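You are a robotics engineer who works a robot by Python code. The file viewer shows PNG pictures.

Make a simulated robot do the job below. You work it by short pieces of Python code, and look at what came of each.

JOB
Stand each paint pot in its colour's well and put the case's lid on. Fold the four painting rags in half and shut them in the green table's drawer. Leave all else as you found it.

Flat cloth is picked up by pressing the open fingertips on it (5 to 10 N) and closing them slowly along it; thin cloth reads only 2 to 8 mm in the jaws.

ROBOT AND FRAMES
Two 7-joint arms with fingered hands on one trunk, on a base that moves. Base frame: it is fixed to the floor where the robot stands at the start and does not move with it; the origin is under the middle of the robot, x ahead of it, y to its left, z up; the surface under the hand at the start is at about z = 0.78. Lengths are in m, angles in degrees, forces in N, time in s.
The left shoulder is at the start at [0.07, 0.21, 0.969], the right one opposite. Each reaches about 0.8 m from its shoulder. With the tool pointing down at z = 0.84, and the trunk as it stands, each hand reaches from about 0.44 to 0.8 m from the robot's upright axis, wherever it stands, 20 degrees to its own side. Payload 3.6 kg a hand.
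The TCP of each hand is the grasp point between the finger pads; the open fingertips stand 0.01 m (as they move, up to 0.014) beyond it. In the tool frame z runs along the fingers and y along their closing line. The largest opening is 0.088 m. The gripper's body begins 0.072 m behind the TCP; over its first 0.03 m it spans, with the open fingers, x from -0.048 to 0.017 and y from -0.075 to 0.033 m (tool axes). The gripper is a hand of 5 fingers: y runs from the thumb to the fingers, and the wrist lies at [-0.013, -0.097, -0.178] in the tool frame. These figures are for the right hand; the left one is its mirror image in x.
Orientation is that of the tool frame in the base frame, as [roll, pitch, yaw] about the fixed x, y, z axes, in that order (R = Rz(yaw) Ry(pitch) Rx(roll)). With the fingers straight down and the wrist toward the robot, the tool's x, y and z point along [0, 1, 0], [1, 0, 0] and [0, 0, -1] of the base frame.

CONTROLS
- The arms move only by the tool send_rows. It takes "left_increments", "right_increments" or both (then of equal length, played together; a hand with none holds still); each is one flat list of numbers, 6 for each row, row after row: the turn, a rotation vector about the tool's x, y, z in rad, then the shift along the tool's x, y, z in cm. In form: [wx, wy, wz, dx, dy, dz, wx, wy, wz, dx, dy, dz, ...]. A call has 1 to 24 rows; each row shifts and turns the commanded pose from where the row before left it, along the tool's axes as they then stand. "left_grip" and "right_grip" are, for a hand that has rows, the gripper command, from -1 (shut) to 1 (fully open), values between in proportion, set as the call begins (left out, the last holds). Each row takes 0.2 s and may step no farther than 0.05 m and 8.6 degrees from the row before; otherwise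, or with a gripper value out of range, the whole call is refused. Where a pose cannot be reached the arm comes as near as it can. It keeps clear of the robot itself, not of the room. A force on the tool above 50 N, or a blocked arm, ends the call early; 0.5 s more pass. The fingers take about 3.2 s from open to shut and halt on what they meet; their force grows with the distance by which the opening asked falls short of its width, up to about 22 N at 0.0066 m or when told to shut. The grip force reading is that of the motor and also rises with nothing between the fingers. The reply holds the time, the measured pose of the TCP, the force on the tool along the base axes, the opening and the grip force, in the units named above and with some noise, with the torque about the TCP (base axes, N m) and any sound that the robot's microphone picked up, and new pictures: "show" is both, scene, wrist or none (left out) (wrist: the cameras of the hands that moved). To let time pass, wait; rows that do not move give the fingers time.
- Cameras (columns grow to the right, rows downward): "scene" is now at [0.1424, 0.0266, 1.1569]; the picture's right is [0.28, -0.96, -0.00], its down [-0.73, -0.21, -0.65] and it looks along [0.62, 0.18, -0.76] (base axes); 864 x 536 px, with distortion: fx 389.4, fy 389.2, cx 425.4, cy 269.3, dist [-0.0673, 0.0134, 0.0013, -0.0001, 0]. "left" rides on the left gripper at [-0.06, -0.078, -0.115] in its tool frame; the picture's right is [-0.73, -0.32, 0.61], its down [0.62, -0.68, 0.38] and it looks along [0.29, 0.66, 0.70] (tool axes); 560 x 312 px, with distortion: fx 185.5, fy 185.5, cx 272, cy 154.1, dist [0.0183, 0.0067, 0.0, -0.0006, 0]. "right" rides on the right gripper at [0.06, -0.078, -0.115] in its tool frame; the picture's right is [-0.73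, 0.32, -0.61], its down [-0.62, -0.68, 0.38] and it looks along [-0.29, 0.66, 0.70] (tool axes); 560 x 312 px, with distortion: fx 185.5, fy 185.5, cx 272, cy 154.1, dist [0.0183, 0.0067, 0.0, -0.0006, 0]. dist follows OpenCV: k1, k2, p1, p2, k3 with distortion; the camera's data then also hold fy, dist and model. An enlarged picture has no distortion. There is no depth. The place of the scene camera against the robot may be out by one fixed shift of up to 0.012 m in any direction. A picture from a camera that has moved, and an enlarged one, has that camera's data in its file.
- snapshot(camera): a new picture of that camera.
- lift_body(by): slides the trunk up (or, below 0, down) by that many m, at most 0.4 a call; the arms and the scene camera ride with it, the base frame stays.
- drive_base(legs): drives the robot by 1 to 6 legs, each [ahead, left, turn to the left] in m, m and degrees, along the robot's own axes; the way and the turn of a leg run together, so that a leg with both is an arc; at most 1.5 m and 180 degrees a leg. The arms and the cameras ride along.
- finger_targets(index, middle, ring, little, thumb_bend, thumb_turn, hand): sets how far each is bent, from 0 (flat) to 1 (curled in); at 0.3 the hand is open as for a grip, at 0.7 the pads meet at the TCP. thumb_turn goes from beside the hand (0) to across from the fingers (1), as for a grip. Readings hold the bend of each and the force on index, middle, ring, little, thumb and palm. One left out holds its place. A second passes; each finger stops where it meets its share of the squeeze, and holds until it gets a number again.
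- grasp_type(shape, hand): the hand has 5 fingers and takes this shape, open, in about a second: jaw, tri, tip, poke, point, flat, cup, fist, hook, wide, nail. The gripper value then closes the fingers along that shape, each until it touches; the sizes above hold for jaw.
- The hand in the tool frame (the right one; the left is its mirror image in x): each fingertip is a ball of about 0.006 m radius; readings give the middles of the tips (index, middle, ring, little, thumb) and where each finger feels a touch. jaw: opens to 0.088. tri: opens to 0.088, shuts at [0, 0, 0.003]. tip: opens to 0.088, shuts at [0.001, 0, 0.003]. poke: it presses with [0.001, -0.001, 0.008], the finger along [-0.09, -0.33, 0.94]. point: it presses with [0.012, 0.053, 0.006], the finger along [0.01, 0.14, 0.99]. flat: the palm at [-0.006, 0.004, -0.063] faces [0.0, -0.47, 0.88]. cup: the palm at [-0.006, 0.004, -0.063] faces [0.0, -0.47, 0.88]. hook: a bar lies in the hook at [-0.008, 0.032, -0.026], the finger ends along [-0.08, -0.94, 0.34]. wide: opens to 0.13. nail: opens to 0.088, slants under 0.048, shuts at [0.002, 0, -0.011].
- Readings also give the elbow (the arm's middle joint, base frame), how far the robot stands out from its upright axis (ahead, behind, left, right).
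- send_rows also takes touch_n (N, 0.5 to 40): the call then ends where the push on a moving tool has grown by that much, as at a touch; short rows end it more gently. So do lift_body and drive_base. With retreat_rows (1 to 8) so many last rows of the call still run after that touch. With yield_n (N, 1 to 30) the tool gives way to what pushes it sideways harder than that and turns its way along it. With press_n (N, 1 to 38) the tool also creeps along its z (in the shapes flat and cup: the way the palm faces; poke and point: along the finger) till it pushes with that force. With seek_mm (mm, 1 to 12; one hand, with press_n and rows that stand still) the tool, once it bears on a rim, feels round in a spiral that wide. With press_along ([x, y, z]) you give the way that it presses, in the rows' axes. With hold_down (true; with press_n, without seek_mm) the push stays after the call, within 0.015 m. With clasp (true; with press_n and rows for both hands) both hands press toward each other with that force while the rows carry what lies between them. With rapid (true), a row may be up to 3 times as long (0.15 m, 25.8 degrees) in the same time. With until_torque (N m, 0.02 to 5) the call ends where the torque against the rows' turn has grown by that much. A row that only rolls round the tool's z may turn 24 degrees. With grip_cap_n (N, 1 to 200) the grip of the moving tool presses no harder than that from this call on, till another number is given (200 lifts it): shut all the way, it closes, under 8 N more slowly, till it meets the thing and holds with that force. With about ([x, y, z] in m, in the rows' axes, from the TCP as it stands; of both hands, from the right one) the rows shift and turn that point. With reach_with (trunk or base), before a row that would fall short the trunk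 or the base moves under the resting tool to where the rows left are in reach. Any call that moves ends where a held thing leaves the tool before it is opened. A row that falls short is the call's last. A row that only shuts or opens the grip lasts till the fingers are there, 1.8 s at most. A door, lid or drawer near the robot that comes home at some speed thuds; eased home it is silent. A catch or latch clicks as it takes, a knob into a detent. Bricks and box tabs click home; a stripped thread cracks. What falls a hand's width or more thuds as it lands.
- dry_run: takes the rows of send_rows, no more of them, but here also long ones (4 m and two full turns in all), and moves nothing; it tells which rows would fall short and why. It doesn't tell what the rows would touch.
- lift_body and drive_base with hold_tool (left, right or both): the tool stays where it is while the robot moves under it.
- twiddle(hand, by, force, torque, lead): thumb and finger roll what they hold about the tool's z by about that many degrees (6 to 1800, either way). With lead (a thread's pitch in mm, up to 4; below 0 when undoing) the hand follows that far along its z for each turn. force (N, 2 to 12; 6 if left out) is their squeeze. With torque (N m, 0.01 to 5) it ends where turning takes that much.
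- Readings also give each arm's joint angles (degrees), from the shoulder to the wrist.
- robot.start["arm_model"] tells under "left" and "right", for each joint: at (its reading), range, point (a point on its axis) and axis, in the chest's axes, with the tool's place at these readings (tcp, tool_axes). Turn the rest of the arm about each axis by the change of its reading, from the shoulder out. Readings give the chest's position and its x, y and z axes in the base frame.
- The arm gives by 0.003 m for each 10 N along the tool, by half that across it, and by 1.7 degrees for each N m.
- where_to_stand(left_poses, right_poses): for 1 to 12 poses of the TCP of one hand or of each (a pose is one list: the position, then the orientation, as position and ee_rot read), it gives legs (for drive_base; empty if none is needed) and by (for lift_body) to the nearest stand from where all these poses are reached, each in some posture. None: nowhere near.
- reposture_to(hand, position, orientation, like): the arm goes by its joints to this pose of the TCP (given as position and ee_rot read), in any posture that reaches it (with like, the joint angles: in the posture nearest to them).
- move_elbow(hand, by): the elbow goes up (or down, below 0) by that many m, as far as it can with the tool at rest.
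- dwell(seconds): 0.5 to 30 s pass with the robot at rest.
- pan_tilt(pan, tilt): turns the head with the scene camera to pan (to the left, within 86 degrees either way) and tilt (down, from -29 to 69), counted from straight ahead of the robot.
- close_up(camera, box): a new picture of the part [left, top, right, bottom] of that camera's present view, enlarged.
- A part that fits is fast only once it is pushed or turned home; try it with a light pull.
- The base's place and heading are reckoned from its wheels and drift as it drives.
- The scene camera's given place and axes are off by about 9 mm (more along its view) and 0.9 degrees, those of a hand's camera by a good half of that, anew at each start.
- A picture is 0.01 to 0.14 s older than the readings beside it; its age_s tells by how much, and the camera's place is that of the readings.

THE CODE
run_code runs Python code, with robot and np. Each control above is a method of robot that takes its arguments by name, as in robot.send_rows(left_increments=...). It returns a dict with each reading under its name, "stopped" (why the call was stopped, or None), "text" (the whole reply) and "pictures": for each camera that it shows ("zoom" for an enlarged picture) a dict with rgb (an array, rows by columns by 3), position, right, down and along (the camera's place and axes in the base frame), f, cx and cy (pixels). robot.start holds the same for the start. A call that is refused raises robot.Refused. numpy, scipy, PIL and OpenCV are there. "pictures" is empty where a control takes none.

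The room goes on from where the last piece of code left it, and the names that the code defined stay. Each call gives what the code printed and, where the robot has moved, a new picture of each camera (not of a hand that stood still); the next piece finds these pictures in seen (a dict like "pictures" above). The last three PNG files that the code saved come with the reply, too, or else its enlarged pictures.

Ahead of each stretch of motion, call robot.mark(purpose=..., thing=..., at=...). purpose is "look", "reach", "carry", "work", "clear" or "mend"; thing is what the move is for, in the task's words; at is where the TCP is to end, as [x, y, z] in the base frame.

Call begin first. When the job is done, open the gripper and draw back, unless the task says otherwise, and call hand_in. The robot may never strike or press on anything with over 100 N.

Request:
begin()

```text
The code runs in /workdir/runs/start0.
t: 0.0
left_position: [0.423, 0.2817, 0.8191]
left_ee_rot: [-180.0, 0.0, 90.0]
left_wrist_force: [0.0, 0.0, 0.0]
left_ft_torque: [0.0, 0.0, 0.0]
left_grip_width: 0.0878
left_grasp_force: 0.1
left_shape: jaw
left_bend: [0.3, 0.3, 0.3, 0.3, 0.3, 0.97]
left_finger forces: [0.1, 0.0, 0.0, 0.0, 0.1, 0.0]
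left_fingertips: [[-0.0047, 0.0484, 0.0023], [0.0089, 0.0502, 0.0028], [0.0219, 0.0504, 0.0003], [0.0363, 0.0479, -0.0158], [-0.0004, -0.0502, 0.0021]]
left_joint angles: [76.6, 83.7, -69.2, 138.0, 64.0, -74.6, 56.9]
left_elbow: [0.132, 0.512, 0.965]
right_position: [0.5296, -0.2008, 0.9164]
right_ee_rot: [-179.9, -0.1, 90.1]
right_wrist_force: [0.0, 0.0, 0.0]
right_ft_torque: [0.0, 0.0, 0.0]
right_grip_width: 0.0878
right_grasp_force: 0.0
right_shape: jaw
right_bend: [0.3, 0.3, 0.3, 0.3, 0.3, 0.97]
right_finger forces: [0.0, 0.1, 0.0, 0.0, 0.0, 0.0]
right_fingertips: [[0.0049, 0.049, 0.001], [-0.0093, 0.0502, 0.0028], [-0.0226, 0.0495, 0.0002], [-0.0362, 0.0474, -0.0158], [0.0003, -0.0499, 0.0006]]
right_joint angles: [129.4, 52.0, -115.0, 112.2, -97.7, 68.0, -118.7]
right_elbow: [0.24, -0.436, 1.092]
trunk travel left (down, up): [-0.504, 0.436]
robot x, y, heading: [-0.0001, 0.0006, -0.2]
stands out: [0.59, 0.27, 0.58, 0.51]
chest position: [0.0021, 0.0004, 0.9685]
chest axes: [[1.0, 0.0, -0.0022], [0.0, 1.0, -0.0004], [0.0022, 0.0004, 1.0]]
head pan, tilt: [16.2, 49.5]
at 0 s; pictures: scene, right, left
```

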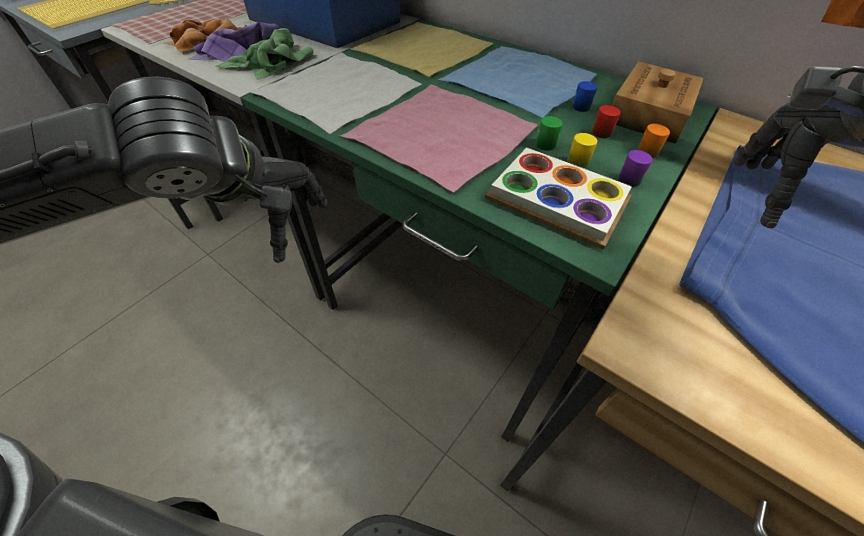

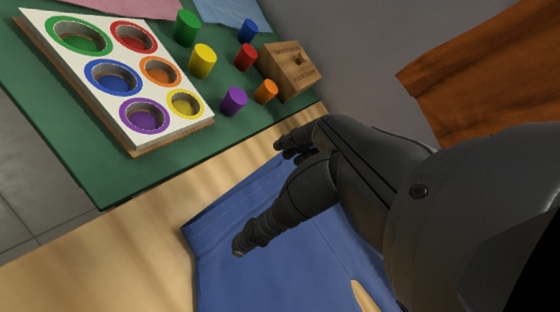

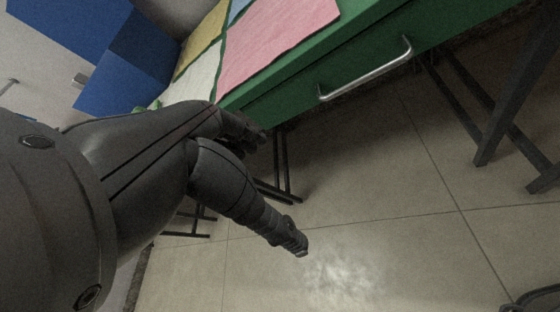

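```python
import json, time
print(robot.start.keys())
for k,v in robot.start.items():
    if k not in ('pictures','text'): print(k, v)
for k,p in robot.start['pictures'].items():
    print(k,{a:(b if a!='rgb' else b.shape) for a,b in p.items()})
z1=robot.close_up(camera='scene',box=[470,50,730,260])
z2=robot.close_up(camera='scene',box=[230,10,610,210])
z3=robot.close_up(camera='scene',box=[330,150,630,330])
print({a:(b if a!='rgb' else b.shape) for a,b in z1['pictures']['zoom'].items()})
print(z1['text'])
```

```text
dict_keys(['stopped', 'text', 't', 'left_position', 'left_ee_rot', 'left_wrist_force', 'left_ft_torque', 'left_grip_width', 'left_grasp_force', 'left_shape', 'left_bend', 'left_finger forces', 'left_fingertips', 'left_joint angles', 'left_elbow', 'right_position', 'right_ee_rot', 'right_wrist_force', 'right_ft_torque', 'right_grip_width', 'right_grasp_force', 'right_shape', 'right_bend', 'right_finger forces', 'right_fingertips', 'right_joint angles', 'right_elbow', 'trunk travel left (down, up)', 'robot x, y, heading', 'stands out', 'chest position', 'chest axes', 'head pan, tilt', 'pictures', 'arm_model'])
stopped None
t 0.0
left_position [0.423, 0.2817, 0.8191]
left_ee_rot [-180.0, 0.0, 90.0]
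left_wrist_force [0.0, 0.0, 0.0]
left_ft_torque [0.0, 0.0, 0.0]
left_grip_width 0.0878
left_grasp_force 0.1
left_shape jaw
left_bend [0.3, 0.3, 0.3, 0.3, 0.3, 0.97]
left_finger forces [0.1, 0.0, 0.0, 0.0, 0.1, 0.0]
left_fingertips [[-0.0047, 0.0484, 0.0023], [0.0089, 0.0502, 0.0028], [0.0219, 0.0504, 0.0003], [0.0363, 0.0479, -0.0158], [-0.0004, -0.0502, 0.0021]]
left_joint angles [76.6, 83.7, -69.2, 138.0, 64.0, -74.6, 56.9]
left_elbow [0.132, 0.512, 0.965]
right_position [0.5296, -0.2008, 0.9164]
right_ee_rot [-179.9, -0.1, 90.1]
right_wrist_force [0.0, 0.0, 0.0]
right_ft_torque [0.0, 0.0, 0.0]
right_grip_width 0.0878
right_grasp_force 0.0
right_shape jaw
right_bend [0.3, 0.3, 0.3, 0.3, 0.3, 0.97]
right_finger forces [0.0, 0.1, 0.0, 0.0, 0.0, 0.0]
right_fingertips [[0.0049, 0.049, 0.001], [-0.0093, 0.0502, 0.0028], [-0.0226, 0.0495, 0.0002], [-0.0362, 0.0474, -0.0158], [0.0003, -0.0499, 0.0006]]
right_joint angles [129.4, 52.0, -115.0, 112.2, -97.7, 68.0, -118.7]
right_elbow [0.24, -0.436, 1.092]
trunk travel left (down, up) [-0.504, 0.436]
robot x, y, heading [-0.0001, 0.0006, -0.2]
stands out [0.59, 0.27, 0.58, 0.51]
chest position [0.0021, 0.0004, 0.9685]
chest axes [[1.0, 0.0, -0.0022], [0.0, 1.0, -0.0004], [0.0022, 0.0004, 1.0]]
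head pan, tilt [16.2, 49.5]
arm_model {'left': {'at': [76.58, 83.65, -69.17, 138.02, 64.02, -74.62, 56.89], 'range': [[-66.0, 170.0], [-23.0, 147.0], [-147.0, 147.0], [2.0, 144.0], [-164.0, 164.0], [-81.0, 81.0], [-172.0, 172.0]], 'point': [[0.0679, 0.142, 0.0003], [0.0679, 0.2099, 0.0004], [0.0778, 0.3014, -0.0019], [0.1296, 0.5118, -0.0035], [0.207, 0.4536, 0.0089], [0.3218, 0.2936, 0.0301], [0.3551, 0.2936, -0.0136]], 'axis': [[0.0, -1.0, -0.0004], [0.2299, -0.0004, 0.9732], [-0.1076, -0.9939, 0.025], [0.129, -0.0389, -0.9909], [-0.5794, 0.808, -0.1072], [-0.6669, -0.5456, -0.5075], [-0.6054, -0.0003, 0.7959]], 'slides': [False, False, False, False, False, False, False], 'tcp': [0.4194, 0.2811, -0.1473], 'tool_axes': [[0.0005, 1.0, 0.0008], [1.0, -0.0005, 0.0045], [0.0045, 0.0007, -1.0]]}, 'right': {'at': [129.37, 52.05, -114.98, 112.18, -97.72, 67.98, -118.71], 'range': [[-66.0, 170.0], [-23.0, 147.0], [-147.0, 147.0], [2.0, 144.0], [-164.0, 164.0], [-81.0, 81.0], [-172.0, 172.0]], 'point': [[0.0679, -0.1427, 0.0002], [0.0679, -0.2107, 0.0002], [0.1116, -0.2832, 0.0362], [0.2374, -0.4364, 0.1239], [0.3132, -0.3756, 0.1332], [0.4282, -0.2145, 0.1276], [0.4614, -0.2143, 0.0838]], 'axis': [[0.0, -1.0, -0.0004], [0.6361, 0.0003, -0.7716], [0.4746, -0.7886, 0.3909], [-0.3196, 0.2594, 0.9114], [0.5803, 0.8139, -0.0281], [-0.6994, 0.4803, -0.5293], [0.6044, 0.0021, -0.7967]], 'slides': [False, False, False, False, False, False, False], 'tcp': [0.5256, -0.2014, -0.0498], 'tool_axes': [[-0.0013, 1.0, 0.0017], [1.0, 0.0013, 0.0033], [0.0033, 0.0017, -1.0]]}}
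scene {'position': array([0.1424, 0.0266, 1.1569]), 'right': array([ 2.797e-01, -9.601e-01, -2.000e-04]), 'down': array([-0.7312, -0.2128, -0.6481]), 'along': array([ 0.6222,  0.1814, -0.7616]), 'f': 389.4, 'cx': 425.4, 'cy': 269.3, 'fy': 389.2, 'dist': array([-0.0673,  0.0134,  0.0013, -0.0001,  0.    ]), 'model': 'radial', 'age_s': 0.036, 'rgb': (536, 864, 3)}
right {'position': array([ 0.4518, -0.1411,  1.0316]), 'right': array([ 0.3259, -0.7256,  0.6061]), 'down': array([-0.6813, -0.6247, -0.3816]), 'along': array([ 0.6554, -0.2886, -0.6979]), 'f': 185.5, 'cx': 272.0, 'cy': 154.1, 'fy': 185.5, 'dist': array([ 0.0183,  0.0067,  0.    , -0.0006,  0.    ]), 'model': 'radial', 'age_s': 0.042, 'rgb': (312, 560, 3)}
left {'position': array([0.3444, 0.2234, 0.9336]), 'right': array([-0.3238, -0.7265, -0.6061]), 'down': array([-0.6819,  0.6233, -0.383 ]), 'along': array([ 0.6559,  0.2893, -0.6972]), 'f': 185.5, 'cx': 272.0, 'cy': 154.1, 'fy': 185.5, 'dist': array([ 0.0183,  0.0067,  0.    , -0.0006,  0.    ]), 'model': 'radial', 'age_s': 0.037, 'rgb': (312, 560, 3)}
{'position': array([0.1424, 0.0266, 1.1569]), 'right': array([ 2.797e-01, -9.601e-01, -2.000e-04]), 'down': array([-0.7312, -0.2128, -0.6481]), 'along': array([ 0.6222,  0.1814, -0.7616]), 'f': 934.0, 'cx': -9.3, 'cy': 559.8, 'age_s': 0.036, 'rgb': (538, 864, 3)}
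2.40 times; it has an f, cx and cy of its own
at 0 s; pictures: 002_zoom.png, 003_zoom.png, 004_zoom.png
```

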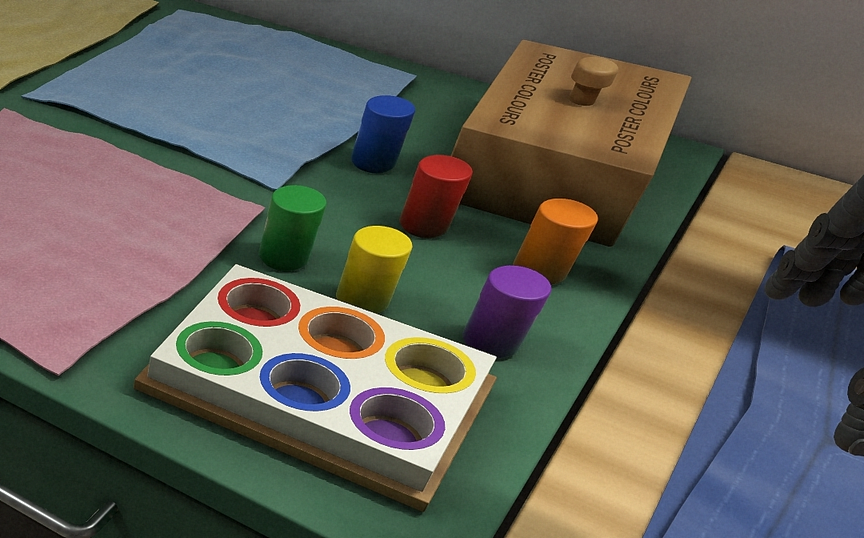

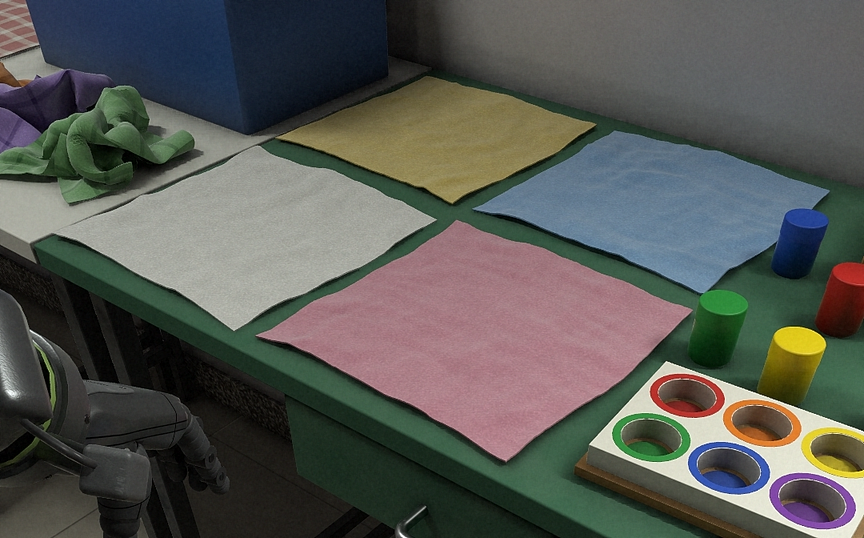

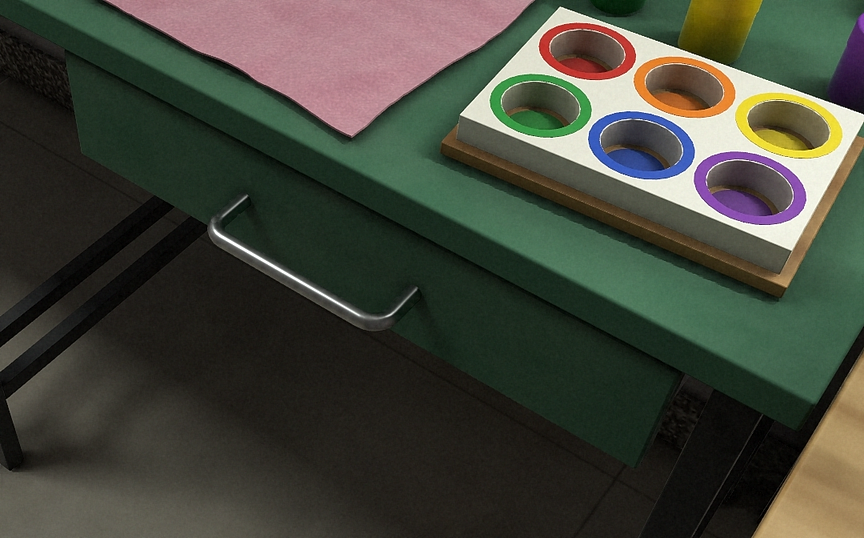

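```python
import cv2
from PIL import Image, ImageDraw
from scipy.spatial.transform import Rotation as Rot
from scipy.optimize import least_squares
np.set_printoptions(precision=4,suppress=True,linewidth=160)
def Kd(c):
    K=np.array([[c['f'],0,c['cx']],[0,c.get('fy',c['f']),c['cy']],[0,0,1.]])
    d=np.array(c['dist'],float) if 'dist' in c else np.zeros(5)
    return K,d
def Rc(c): return np.array([c['right'],c['down'],c['along']],float).T
def ray(c,uv):
    K,d=Kd(c)
    p=cv2.undistortPointsIter(np.array([[uv]],float),K,d,None,None,(3,100,1e-10))[0,0]
    v=Rc(c)@np.array([p[0],p[1],1]); return np.array(c['position'],float),v/np.linalg.norm(v)
def onz(c,uv,z):
    o,v=ray(c,uv); return o+v*(z-o[2])/v[2]
def proj(c,P):
    K,d=Kd(c); P=np.atleast_2d(np.array(P,float))
    q=(P-np.array(c['position']))@Rc(c)
    return cv2.projectPoints(q,np.zeros(3),np.zeros(3),K,d)[0][:,0]
def tri(*obs):
    A=np.zeros((3,3));b=np.zeros(3);rs=[]
    for c,uv in obs:
        o,v=ray(c,uv);M=np.eye(3)-np.outer(v,v);A+=M;b+=M@o;rs.append((o,M))
    P=np.linalg.solve(A,b); return P,[round(float(np.linalg.norm(M@(P-o))),4) for o,M in rs]
def zoom(cam,box): return robot.close_up(camera=cam,box=box)['pictures']['zoom']
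def save(img,name,s=1):
    im=Image.fromarray(np.asarray(img).astype(np.uint8))
    if s!=1: im=im.resize((int(im.width*s),int(im.height*s)),Image.LANCZOS)
    im.save(name)
S0=robot.start['pictures']['scene'];R0=robot.start['pictures']['right'];L0=robot.start['pictures']['left']
Z1=z1['pictures']['zoom'];Z2=z2['pictures']['zoom'];Z3=z3['pictures']['zoom']
ZR=zoom('right',[0,0,340,190])
ZL=zoom('left',[180,0,440,145])
```

```text
at 0 s; pictures: 005_zoom.png, 006_zoom.png
```

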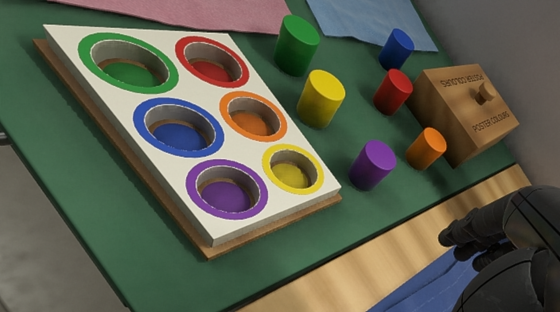

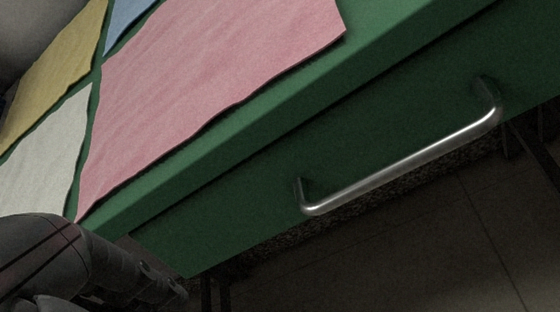

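```python
pairs={'ins_FL':((151,357),(42,25)),'ins_BL':((236,265),(228,33)),'ins_BR':((496,357),(341,188)),'ins_FR':((431,471),(213,240)),
'green':((299,199),(301,29)),'yellow':((382,241),(327,84)),'purple':((520,283),(380,156)),'orange':((568,214),(433,140)),'red':((445,168),(400,81)),'blue':((390,106),(403,39)),
'lidFL':((462,126),(423,70)),'lidBR':((692,76),(520,123)),'lidFR':((653,175),(476,148)),'lidBL':((523,40),(476,65)),'pinkBR':((264,207),(277,33)),'blueFR':((276,189),(321,35)),'blueBR':((416,76),(438,51))}
for k,(a,b) in pairs.items(): print(k,*tri((Z1,a),(ZR,b)))
for k,(a,b) in {'pinkFR':((352,137),(346,30)),'hL':((246,199),(299,180)),'hR':((415,291),(481,80)),'drBL':((82,155),(186,278))}.items(): print(k,*tri((Z3,a),(ZL,b)))
for k,(a,b) in {'pinkFL':((257,337),(76,222)),'pinkBL':((457,220),(102,65)),'whBR':((437,220),(92,82))}.items(): print(k,*tri((Z2,a),(ZL,b)))
```

```text
ins_FL [0.5875 0.0587 0.8192] [0.0039, 0.0039]
ins_BL [0.6855 0.0227 0.8249] [0.005, 0.005]
ins_BR [ 0.6214 -0.1244  0.8366] [0.0013, 0.0013]
ins_FR [ 0.5345 -0.0928  0.8236] [0.0001, 0.0001]
green [ 0.7315 -0.0069  0.8476] [0.0067, 0.0067]
yellow [ 0.6934 -0.0582  0.8504] [0.0051, 0.0051]
purple [ 0.6558 -0.1298  0.8607] [0.0031, 0.0031]
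orange [ 0.7118 -0.1543  0.8731] [0.0051, 0.0051]
red [ 0.7765 -0.0929  0.8574] [0.0074, 0.0074]
blue [ 0.8607 -0.0575  0.8541] [0.0096, 0.0096]
lidFL [ 0.8178 -0.1008  0.8655] [0.0087, 0.0087]
lidBR [ 0.8466 -0.2252  0.8984] [0.0102, 0.0102]
lidFR [ 0.7132 -0.1864  0.8991] [0.0061, 0.0061]
lidBL [ 0.9422 -0.1416  0.8732] [0.0132, 0.0132]
pinkBR [0.7282 0.0108 0.835 ] [0.0123, 0.0123]
blueFR [0.8031 0.006  0.8136] [0.0087, 0.0087]
blueBR [ 0.9888 -0.0844  0.8254] [0.0112, 0.0112]
pinkFR [0.605  0.1163 0.7803] [0.0037, 0.0037]
hL [0.6232 0.1835 0.7032] [0.0043, 0.0043]
hR [0.5674 0.0685 0.7106] [0.005, 0.005]
drBL [0.706  0.3347 0.6385] [0.0038, 0.0038]
pinkFL [0.7354 0.3671 0.7638] [0.0009, 0.0009]
pinkBL [0.9711 0.2537 0.7763] [0.0019, 0.0019]
whBR [0.9823 0.2784 0.7693] [0.0011, 0.0011]
at 0 s; pictures: none, as the robot has not moved
```

```python
def Rt(r,h): return Rot.from_euler('xyz',r[h+'_ee_rot'],degrees=True).as_matrix()
def tips(r,h): return np.array(r[h+'_position'])+np.array(r[h+'_fingertips'])@Rt(r,h).T
def overlay(c,P,name,s=1,rad=0.006,col=(255,0,0)):
    im=Image.fromarray(c['rgb'].astype(np.uint8)); 
    if s!=1: im=im.resize((int(im.width*s),int(im.height*s)),Image.LANCZOS)
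    d=ImageDraw.Draw(im)
    for p in np.atleast_2d(P):
        u,v=(proj(c,p)[0]+0.5)*s-0.5; r=s*c['f']*rad/((p-c['position'])@c['along'])
        d.ellipse([u-r,v-r,u+r,v+r],outline=col)
    im.save(name)
st=robot.start
Za=zoom('scene',[715,130,864,240]); Zb=zoom('scene',[220,165,380,275])
def bright(c,g=0.55):
    c=dict(c); c['rgb']=(255*(c['rgb']/255.)**g).astype(np.uint8); return c
overlay(bright(Za),tips(st,'right'),'a.png'); overlay(bright(Zb),tips(st,'left'),'b.png')
print(proj(Za,tips(st,'right')),proj(Zb,tips(st,'left')))
Zc=zoom('right',[190,110,400,270]);overlay(bright(Zc),tips(st,'right'),'c.png',2);print(proj(Zc,tips(st,'right'))*2)
```

```text
[[117.0741 194.2246]
 [176.8609 207.5664]
 [247.1363 209.0873]
 [363.9917 164.0917]
 [253.3932 467.3468]] [[500.8025 242.6069]
 [459.5881 230.6239]
 [415.3625 214.5665]
 [347.7613 164.8808]
 [296.4237 500.3548]]
[[513.8034 140.9588]
 [549.8553 176.1189]
 [591.7813 206.2458]
 [674.273  223.3266]
 [359.2937 562.6242]]
at 0 s; pictures: a.png, b.png, c.png
```

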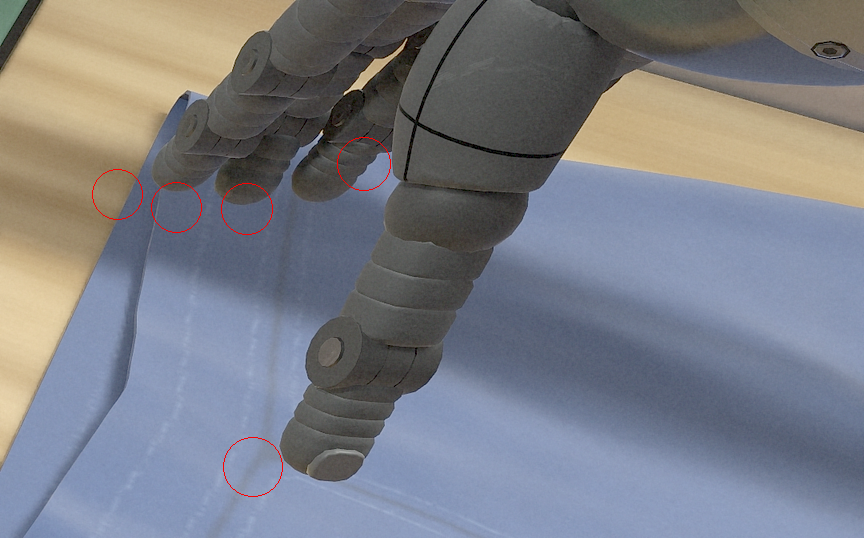

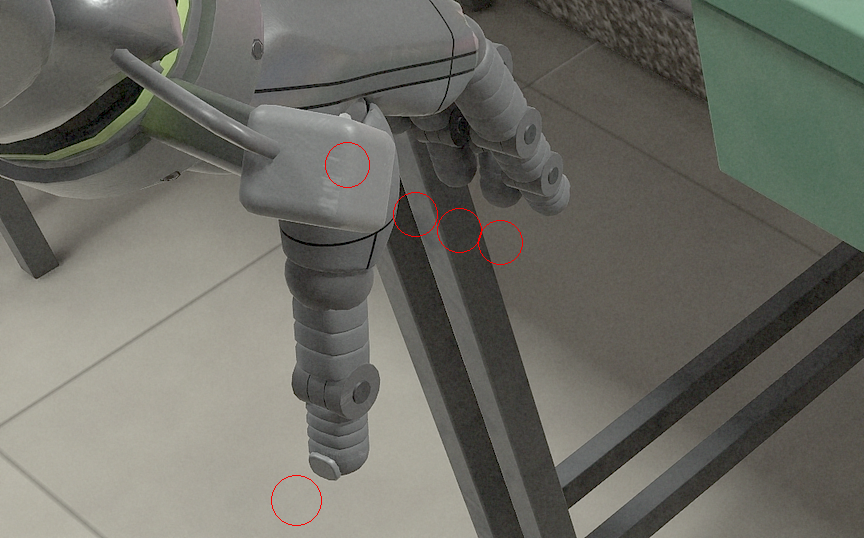

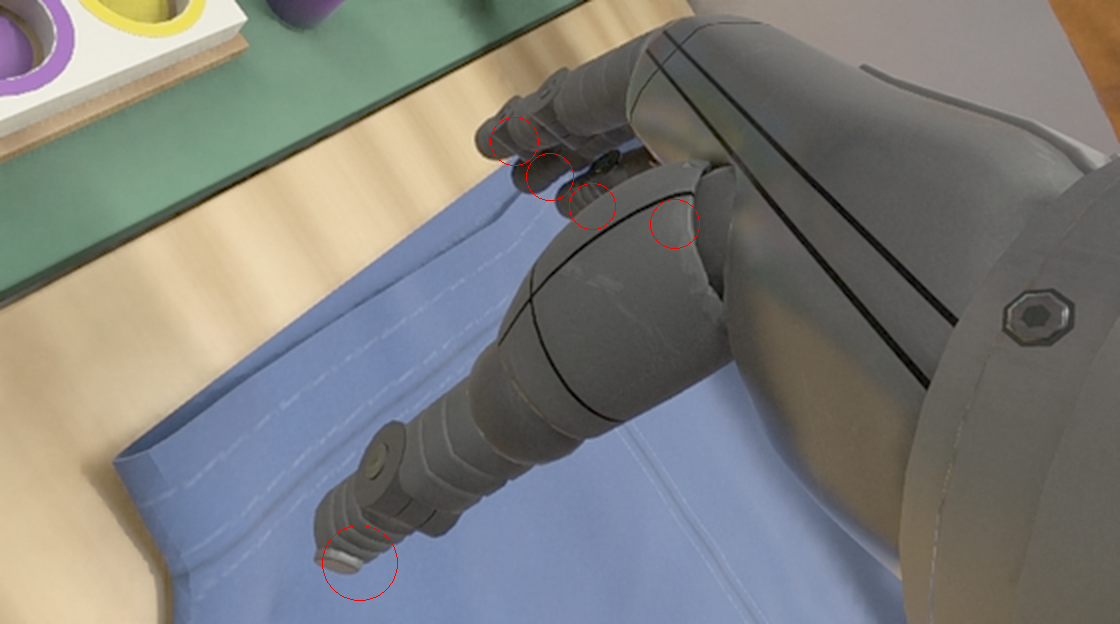

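```python
Zd=zoom('left',[160,95,370,265]);overlay(bright(Zd),tips(st,'left'),'c.png',2);print(proj(Zd,tips(st,'left'))*2)
Ze=zoom('scene',[480,140,640,250]); save(Ze['rgb'],'a.png',1.4)
Zf=zoom('right',[10,0,230,165]); save(Zf['rgb'],'b.png',2)
```

```text
[[549.4084 185.0927]
 [513.0097 213.4528]
 [473.6748 239.0241]
 [394.1592 257.3231]
 [698.4324 577.1577]]
at 0 s; pictures: c.png, a.png, b.png
```

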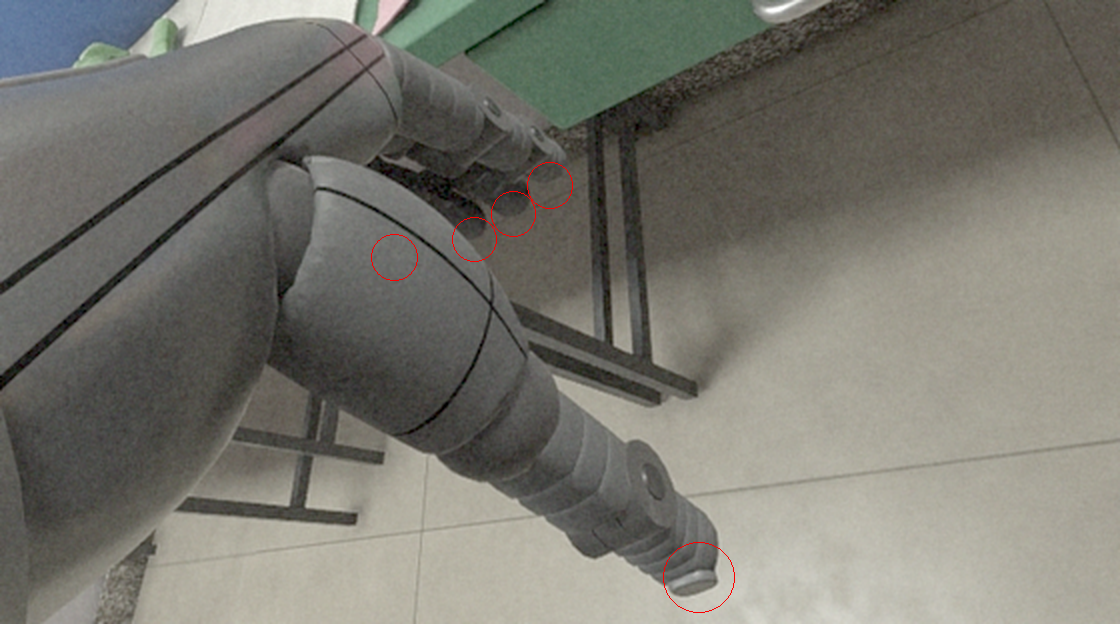

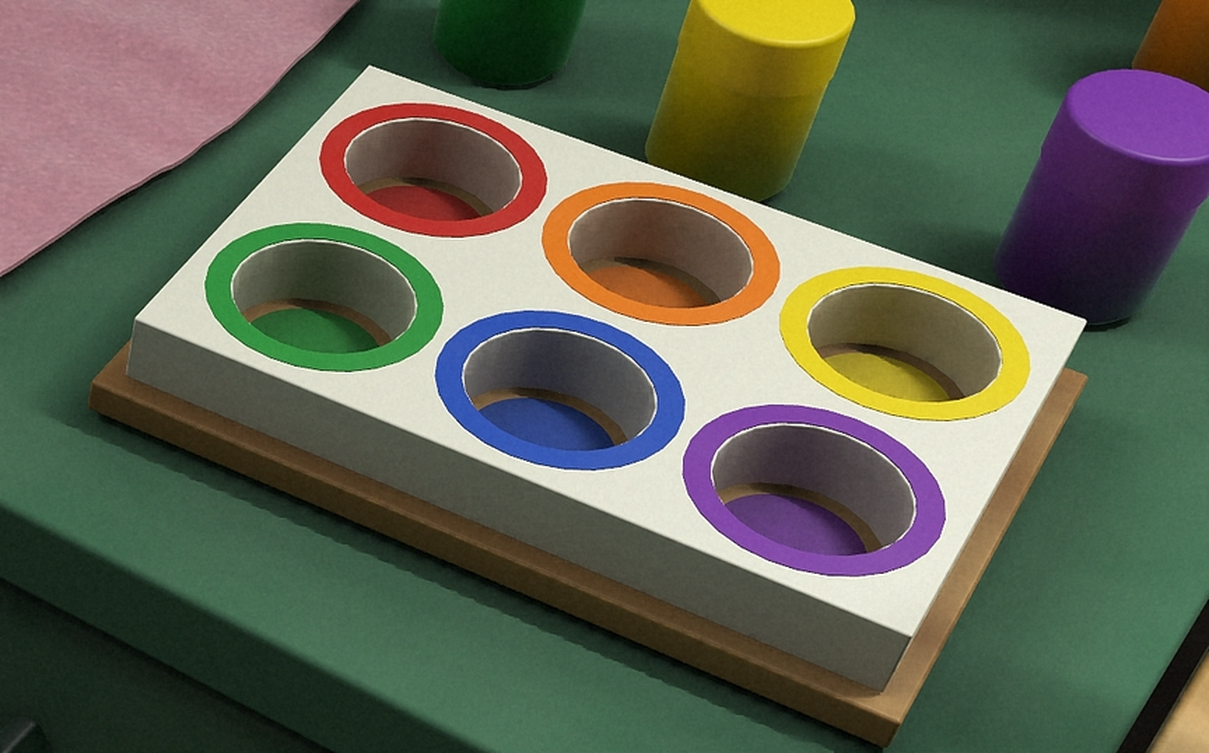

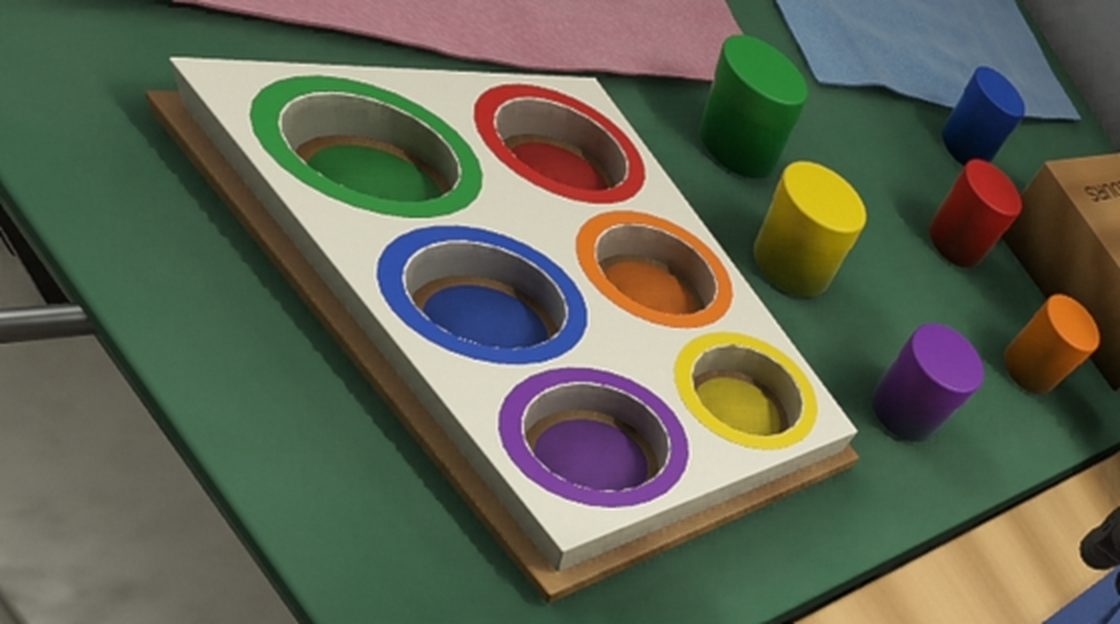

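```python
def corr(c,x):
    c=dict(c);R=Rc(c);c['position']=np.array(c['position'])+R@x[3:6];R=R@Rot.from_rotvec(x[:3]).as_matrix()
    c['right'],c['down'],c['along']=R.T;return c
def up(uv,s): return (np.array(uv,float)+0.5)/s-0.5
def rect(x,y,z,yaw,d,w):
    a=np.array([np.cos(yaw),np.sin(yaw),0]);b=np.array([-np.sin(yaw),np.cos(yaw),0]);c=np.array([x,y,z])
    return {'FL':c-a*d/2+b*w/2,'BL':c+a*d/2+b*w/2,'BR':c+a*d/2-b*w/2,'FR':c-a*d/2-b*w/2}
cols=['green','yellow','purple','orange','red','blue']
tr_=tips(st,'right');tl_=tips(st,'left')
free={'pinkFR':[(Z3,'s',(352,137)),(ZL,'l',(346,30))],'hL':[(Z3,'s',(246,199)),(ZL,'l',(299,180))],'hR':[(Z3,'s',(415,291)),(ZL,'l',(481,80))],
'drBL':[(Z3,'s',(82,155)),(ZL,'l',(186,278))],'pinkFL':[(Z2,'s',(257,337)),(ZL,'l',(76,222))],'pinkBL':[(Z2,'s',(457,220)),(ZL,'l',(102,65))],'whBR':[(Z2,'s',(437,220)),(ZL,'l',(92,82))],
'blueFR':[(Z1,'s',(276,189)),(Zf,'r',up((818,81),2))],'blueBR':[(Z1,'s',(416,76)),(Zf,'r',up((1079,119),2))],
'baseFL':[(Ze,'s',up((91,381),1.4)),(Zf,'r',up((146,91),2))],'baseFR':[(Ze,'s',up((899,723),1.4)),(Zf,'r',up((551,595),2))],'baseBR':[(Ze,'s',up((1087,376),1.4)),(Zf,'r',up((858,455),2))]}
fk=list(free)
def res(x,pr=False):
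    X={'s':x[0:6],'r':x[6:12],'l':x[12:18]};r=[]
    def ob(c,k,uv,P,sig,n=''):
        e=(proj(corr(c,X[k]),P)[0]-np.array(uv));r.extend(e/sig)
        if pr: print(n,k,e.round(1))
    r.extend(x[0:3]/0.012);r.extend(x[3:6]/0.009)
    for o in (6,12): r.extend(x[o:o+3]/0.007);r.extend(x[o+3:o+6]/0.004)
    for i,uv in zip([0,1,2,4],[(180,163),(245,176),(320,174),(318,440)]): ob(Za,'s',uv,tr_[i],7,'tipR')
    for i,uv in zip([0,1,2,4],[(546,191),(503,182),(456,163),(338,447)]): ob(Zb,'s',uv,tl_[i],7,'tipL')
    for i,uv in zip([0,1,2,4],[(499,137),(535,172),(579,201),(348,535)]): ob(Zc,'r',up(uv,2),tr_[i],3,'tip')
    for i,uv in zip([0,1,4],[(545,161),(509,194),(685,553)]): ob(Zd,'l',up(uv,2),tl_[i],3,'tip')
    I=rect(*x[18:24])
    for k,a,b in [('FL',(135,319),(170,57)),('BL',(370,66),(596,77)),('BR',(1086,320),(857,431)),('FR',(911,637),(562,553))]:
        ob(Ze,'s',up(a,1.4),I[k],1.2,'ins'+k);ob(Zf,'r',up(b,2),I[k],0.7,'ins'+k)
    Ld=rect(*x[24:30])
    for k in ['FL','BL','BR','FR']:
        a,b=pairs['lid'+k];ob(Z1,'s',a,Ld[k],1.5,'lid'+k);ob(ZR,'r',b,Ld[k],1,'lid'+k)
    for i,k in enumerate(cols):
        a,b=pairs[k];P=np.array([x[31+2*i],x[32+2*i],x[30]]);ob(Z1,'s',a,P,1.5,k);ob(ZR,'r',b,P,1,k)
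    for i,k in enumerate(fk):
        P=x[44+3*i:47+3*i]
        for c,kk,uv in free[k]: ob(c,kk,uv,P,1.5,k)
        if k[:4] in('pink','blue','whBR'): r.append((P[2]-x[43])/0.002)
    return np.array(r)
x0=np.r_[np.zeros(18),0.62,-0.03,0.81,-0.35,0.11,0.17,0.85,-0.17,0.86,-0.3,0.17,0.11,0.84,np.array([onz(Z1,pairs[k][0],0.84)[:2] for k in cols]).ravel(),0.78,np.array([tri(*[(c,uv) for c,_,uv in free[k]])[0] for k in fk]).ravel()]
sol=least_squares(res,x0);x=sol.x;print(sol.cost);res(x,True)
sd=np.sqrt(np.diag(np.linalg.inv(sol.jac.T@sol.jac)))
print(x[:18].reshape(3,6),sd[:18].reshape(3,6));print('ins',x[18:24],sd[18:24],'lid',x[24:30],'potz',x[30],x[31:43].reshape(-1,2),'cloth',x[43],sd[43])
for i,k in enumerate(fk): print(k,x[44+3*i:47+3*i])
CAL={'scene':x[:6].copy(),'right':x[6:12].copy(),'left':x[12:18].copy()};xb0=x.copy()
```

```text
20.863001431668266
tipR s [ 5.7 -3.8]
tipR s [ 1.9 -2.8]
tipR s [-0.5  1.1]
tipR s [ 3.6 -2. ]
tipL s [-5.3  5. ]
tipL s [-3.4  1.7]
tipL s [-0.4  4.3]
tipL s [0.3 4.4]
tip r [ 0.1 -0. ]
tip r [-0.5 -0.4]
tip r [-2.3 -0.2]
tip r [-1.4 -0.8]
tip l [-1.1  1. ]
tip l [-1.4 -1.1]
tip l [ 1.4 -1.5]
insFL s [0.1 0.1]
insFL r [-0.4 -0.1]
insBL s [-0.2 -0.2]
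insBL r [-0.3  0.8]
insBR s [0.6 0.2]
insBR r [0.4 0.5]
insFR s [-0.7 -0.4]
insFR r [ 0.3 -0.6]
lidFL s [0.7 0.7]
lidFL r [-0.9 -0.2]
lidBL s [ 0.1 -0.3]
lidBL r [ 1.4 -1.1]
lidBR s [-0.4  0.6]
lidBR r [-1.   1.1]
lidFR s [-1.   0.2]
lidFR r [ 1.7 -0.2]
green s [-0.2 -0. ]
green r [0.  0.1]
yellow s [ 0.2 -0.4]
yellow r [-0.2  0.1]
purple s [0.1 0.6]
purple r [ 0.1 -0.4]
orange s [-0.7  0.6]
orange r [0.7 0.1]
red s [0.3 0. ]
red r [-0.1 -0.2]
blue s [ 0.4 -0. ]
blue r [-0.2 -0.3]
pinkFR s [0. 0.]
pinkFR l [-0.  0.]
hL s [ 0.  -0.6]
hL l [0.6 0.5]
hR s [-0.1  0.3]
hR l [-0.2 -0.2]
drBL s [-0.1 -0.9]
drBL l [1.3 0.7]
pinkFL s [1.2 0.4]
pinkFL l [-1.   0.9]
pinkBL s [0.5 0.1]
pinkBL l [-0.2  0.6]
whBR s [-0.7  0. ]
whBR l [ 0.1 -1.1]
blueFR s [ 0.3 -0.2]
blueFR r [-0.4 -0.1]
blueBR s [-0.2 -0.1]
blueBR r [0.1 0.4]
baseFL s [0.1 0.4]
baseFL r [ 0.2 -0.7]
baseFR s [-0.  -0.1]
baseFR r [0.  0.2]
baseBR s [-0.2 -0.4]
baseBR r [-0.   1.4]
[[-0.0194 -0.0134 -0.0097 -0.0034  0.0015  0.0006]
 [ 0.0005  0.007  -0.0052  0.0023  0.0016 -0.0065]
 [-0.0085  0.001  -0.0047  0.0017  0.0043  0.0015]] [[0.0029 0.0036 0.0021 0.0023 0.0015 0.0011]
 [0.0033 0.0037 0.0028 0.0008 0.0009 0.0016]
 [0.0048 0.0043 0.0038 0.001  0.0012 0.0019]]
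ins [ 0.6228 -0.0262  0.8024 -0.3102  0.1158  0.1684] [0.002  0.0006 0.0017 0.0031 0.0008 0.0009] lid [ 0.942  -0.1808  0.8324 -0.2797  0.1757  0.1251] potz 0.8229010866962411 [[ 0.7595  0.0059]
 [ 0.7238 -0.0496]
 [ 0.6997 -0.1311]
 [ 0.7904 -0.1643]
 [ 0.8302 -0.0878]
 [ 0.9151 -0.0479]] cloth 0.7807875913421329 0.0025059340062044654
pinkFR [0.5865 0.1249 0.7809]
hL [0.5987 0.1892 0.7096]
hR [0.5542 0.0771 0.7101]
drBL [0.6472 0.3215 0.6715]
pinkFL [0.6764 0.3521 0.7814]
pinkBL [0.9133 0.2569 0.7815]
whBR [0.9115 0.2773 0.7796]
blueFR [0.8489 0.0207 0.7802]
blueBR [ 1.0788 -0.0773  0.781 ]
baseFL [0.5906 0.0788 0.7857]
baseFR [ 0.5355 -0.0924  0.7858]
baseBR [ 0.6547 -0.1302  0.7869]
at 0 s; pictures: none, as the robot has not moved
```

```python
cS=lambda c:corr(c,CAL['scene']);cR=lambda c:corr(c,CAL['right']);cL=lambda c:corr(c,CAL['left'])
def topview(c,z,x0,x1,y0,y1,res=0.0005,yaw=0,org=(0,0)):
    xs=np.arange(x1,x0,-res);ys=np.arange(y1,y0,-res);Y,X=np.meshgrid(ys,xs)
    cs,sn=np.cos(yaw),np.sin(yaw)
    P=np.stack([org[0]+cs*X.ravel()-sn*Y.ravel(),org[1]+sn*X.ravel()+cs*Y.ravel(),np.full(X.size,z)],1)
    q=(P-c['position'])@Rc(c);K,d=Kd(c);a=q[:,0]/q[:,2];b=q[:,1]/q[:,2];r2=a*a+b*b;k=1+d[0]*r2+d[1]*r2**2+d[4]*r2**3
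    u=K[0,0]*(a*k+2*d[2]*a*b+d[3]*(r2+2*a*a))+K[0,2];v=K[1,1]*(b*k+d[2]*(r2+2*b*b)+2*d[3]*a*b)+K[1,2]
    u[q[:,2]<=0]=-1
    return cv2.remap(c['rgb'].astype(np.uint8),u.reshape(X.shape).astype(np.float32),v.reshape(X.shape).astype(np.float32),cv2.INTER_CUBIC)
def gridview(c,z,x0,x1,y0,y1,res,step,name,yaw=0,org=(0,0),g=1):
    im=topview(c,z,x0,x1,y0,y1,res,yaw,org);im=Image.fromarray((255*(im/255.)**g).astype(np.uint8));d=ImageDraw.Draw(im,'RGBA')
    for xx in np.arange(np.ceil(x0/step)*step,x1,step):
        v=(x1-xx)/res;d.line([0,v,im.width,v],fill=(255,255,255,70));d.text((2,v),'%.2f'%xx,fill=(255,255,0))
    for yy in np.arange(np.ceil(y0/step)*step,y1,step):
        u=(y1-yy)/res;d.line([u,0,u,im.height],fill=(255,255,255,70));d.text((u+1,2),'%.2f'%yy,fill=(255,255,0))
    im.save(name)
gridview(cS(S0),0.779,0.3,1.45,-0.45,0.85,0.0012,0.1,'a.png')
gridview(cS(Ze),0.8024,-0.08,0.08,-0.11,0.11,0.0002,0.01,'b.png',yaw=-0.3102,org=(0.6228,-0.0262))
Zg=zoom('scene',[560,50,710,150]);save(Zg['rgb'],'c.png',1.4)
```

```text
at 0 s; pictures: a.png, b.png, c.png
```

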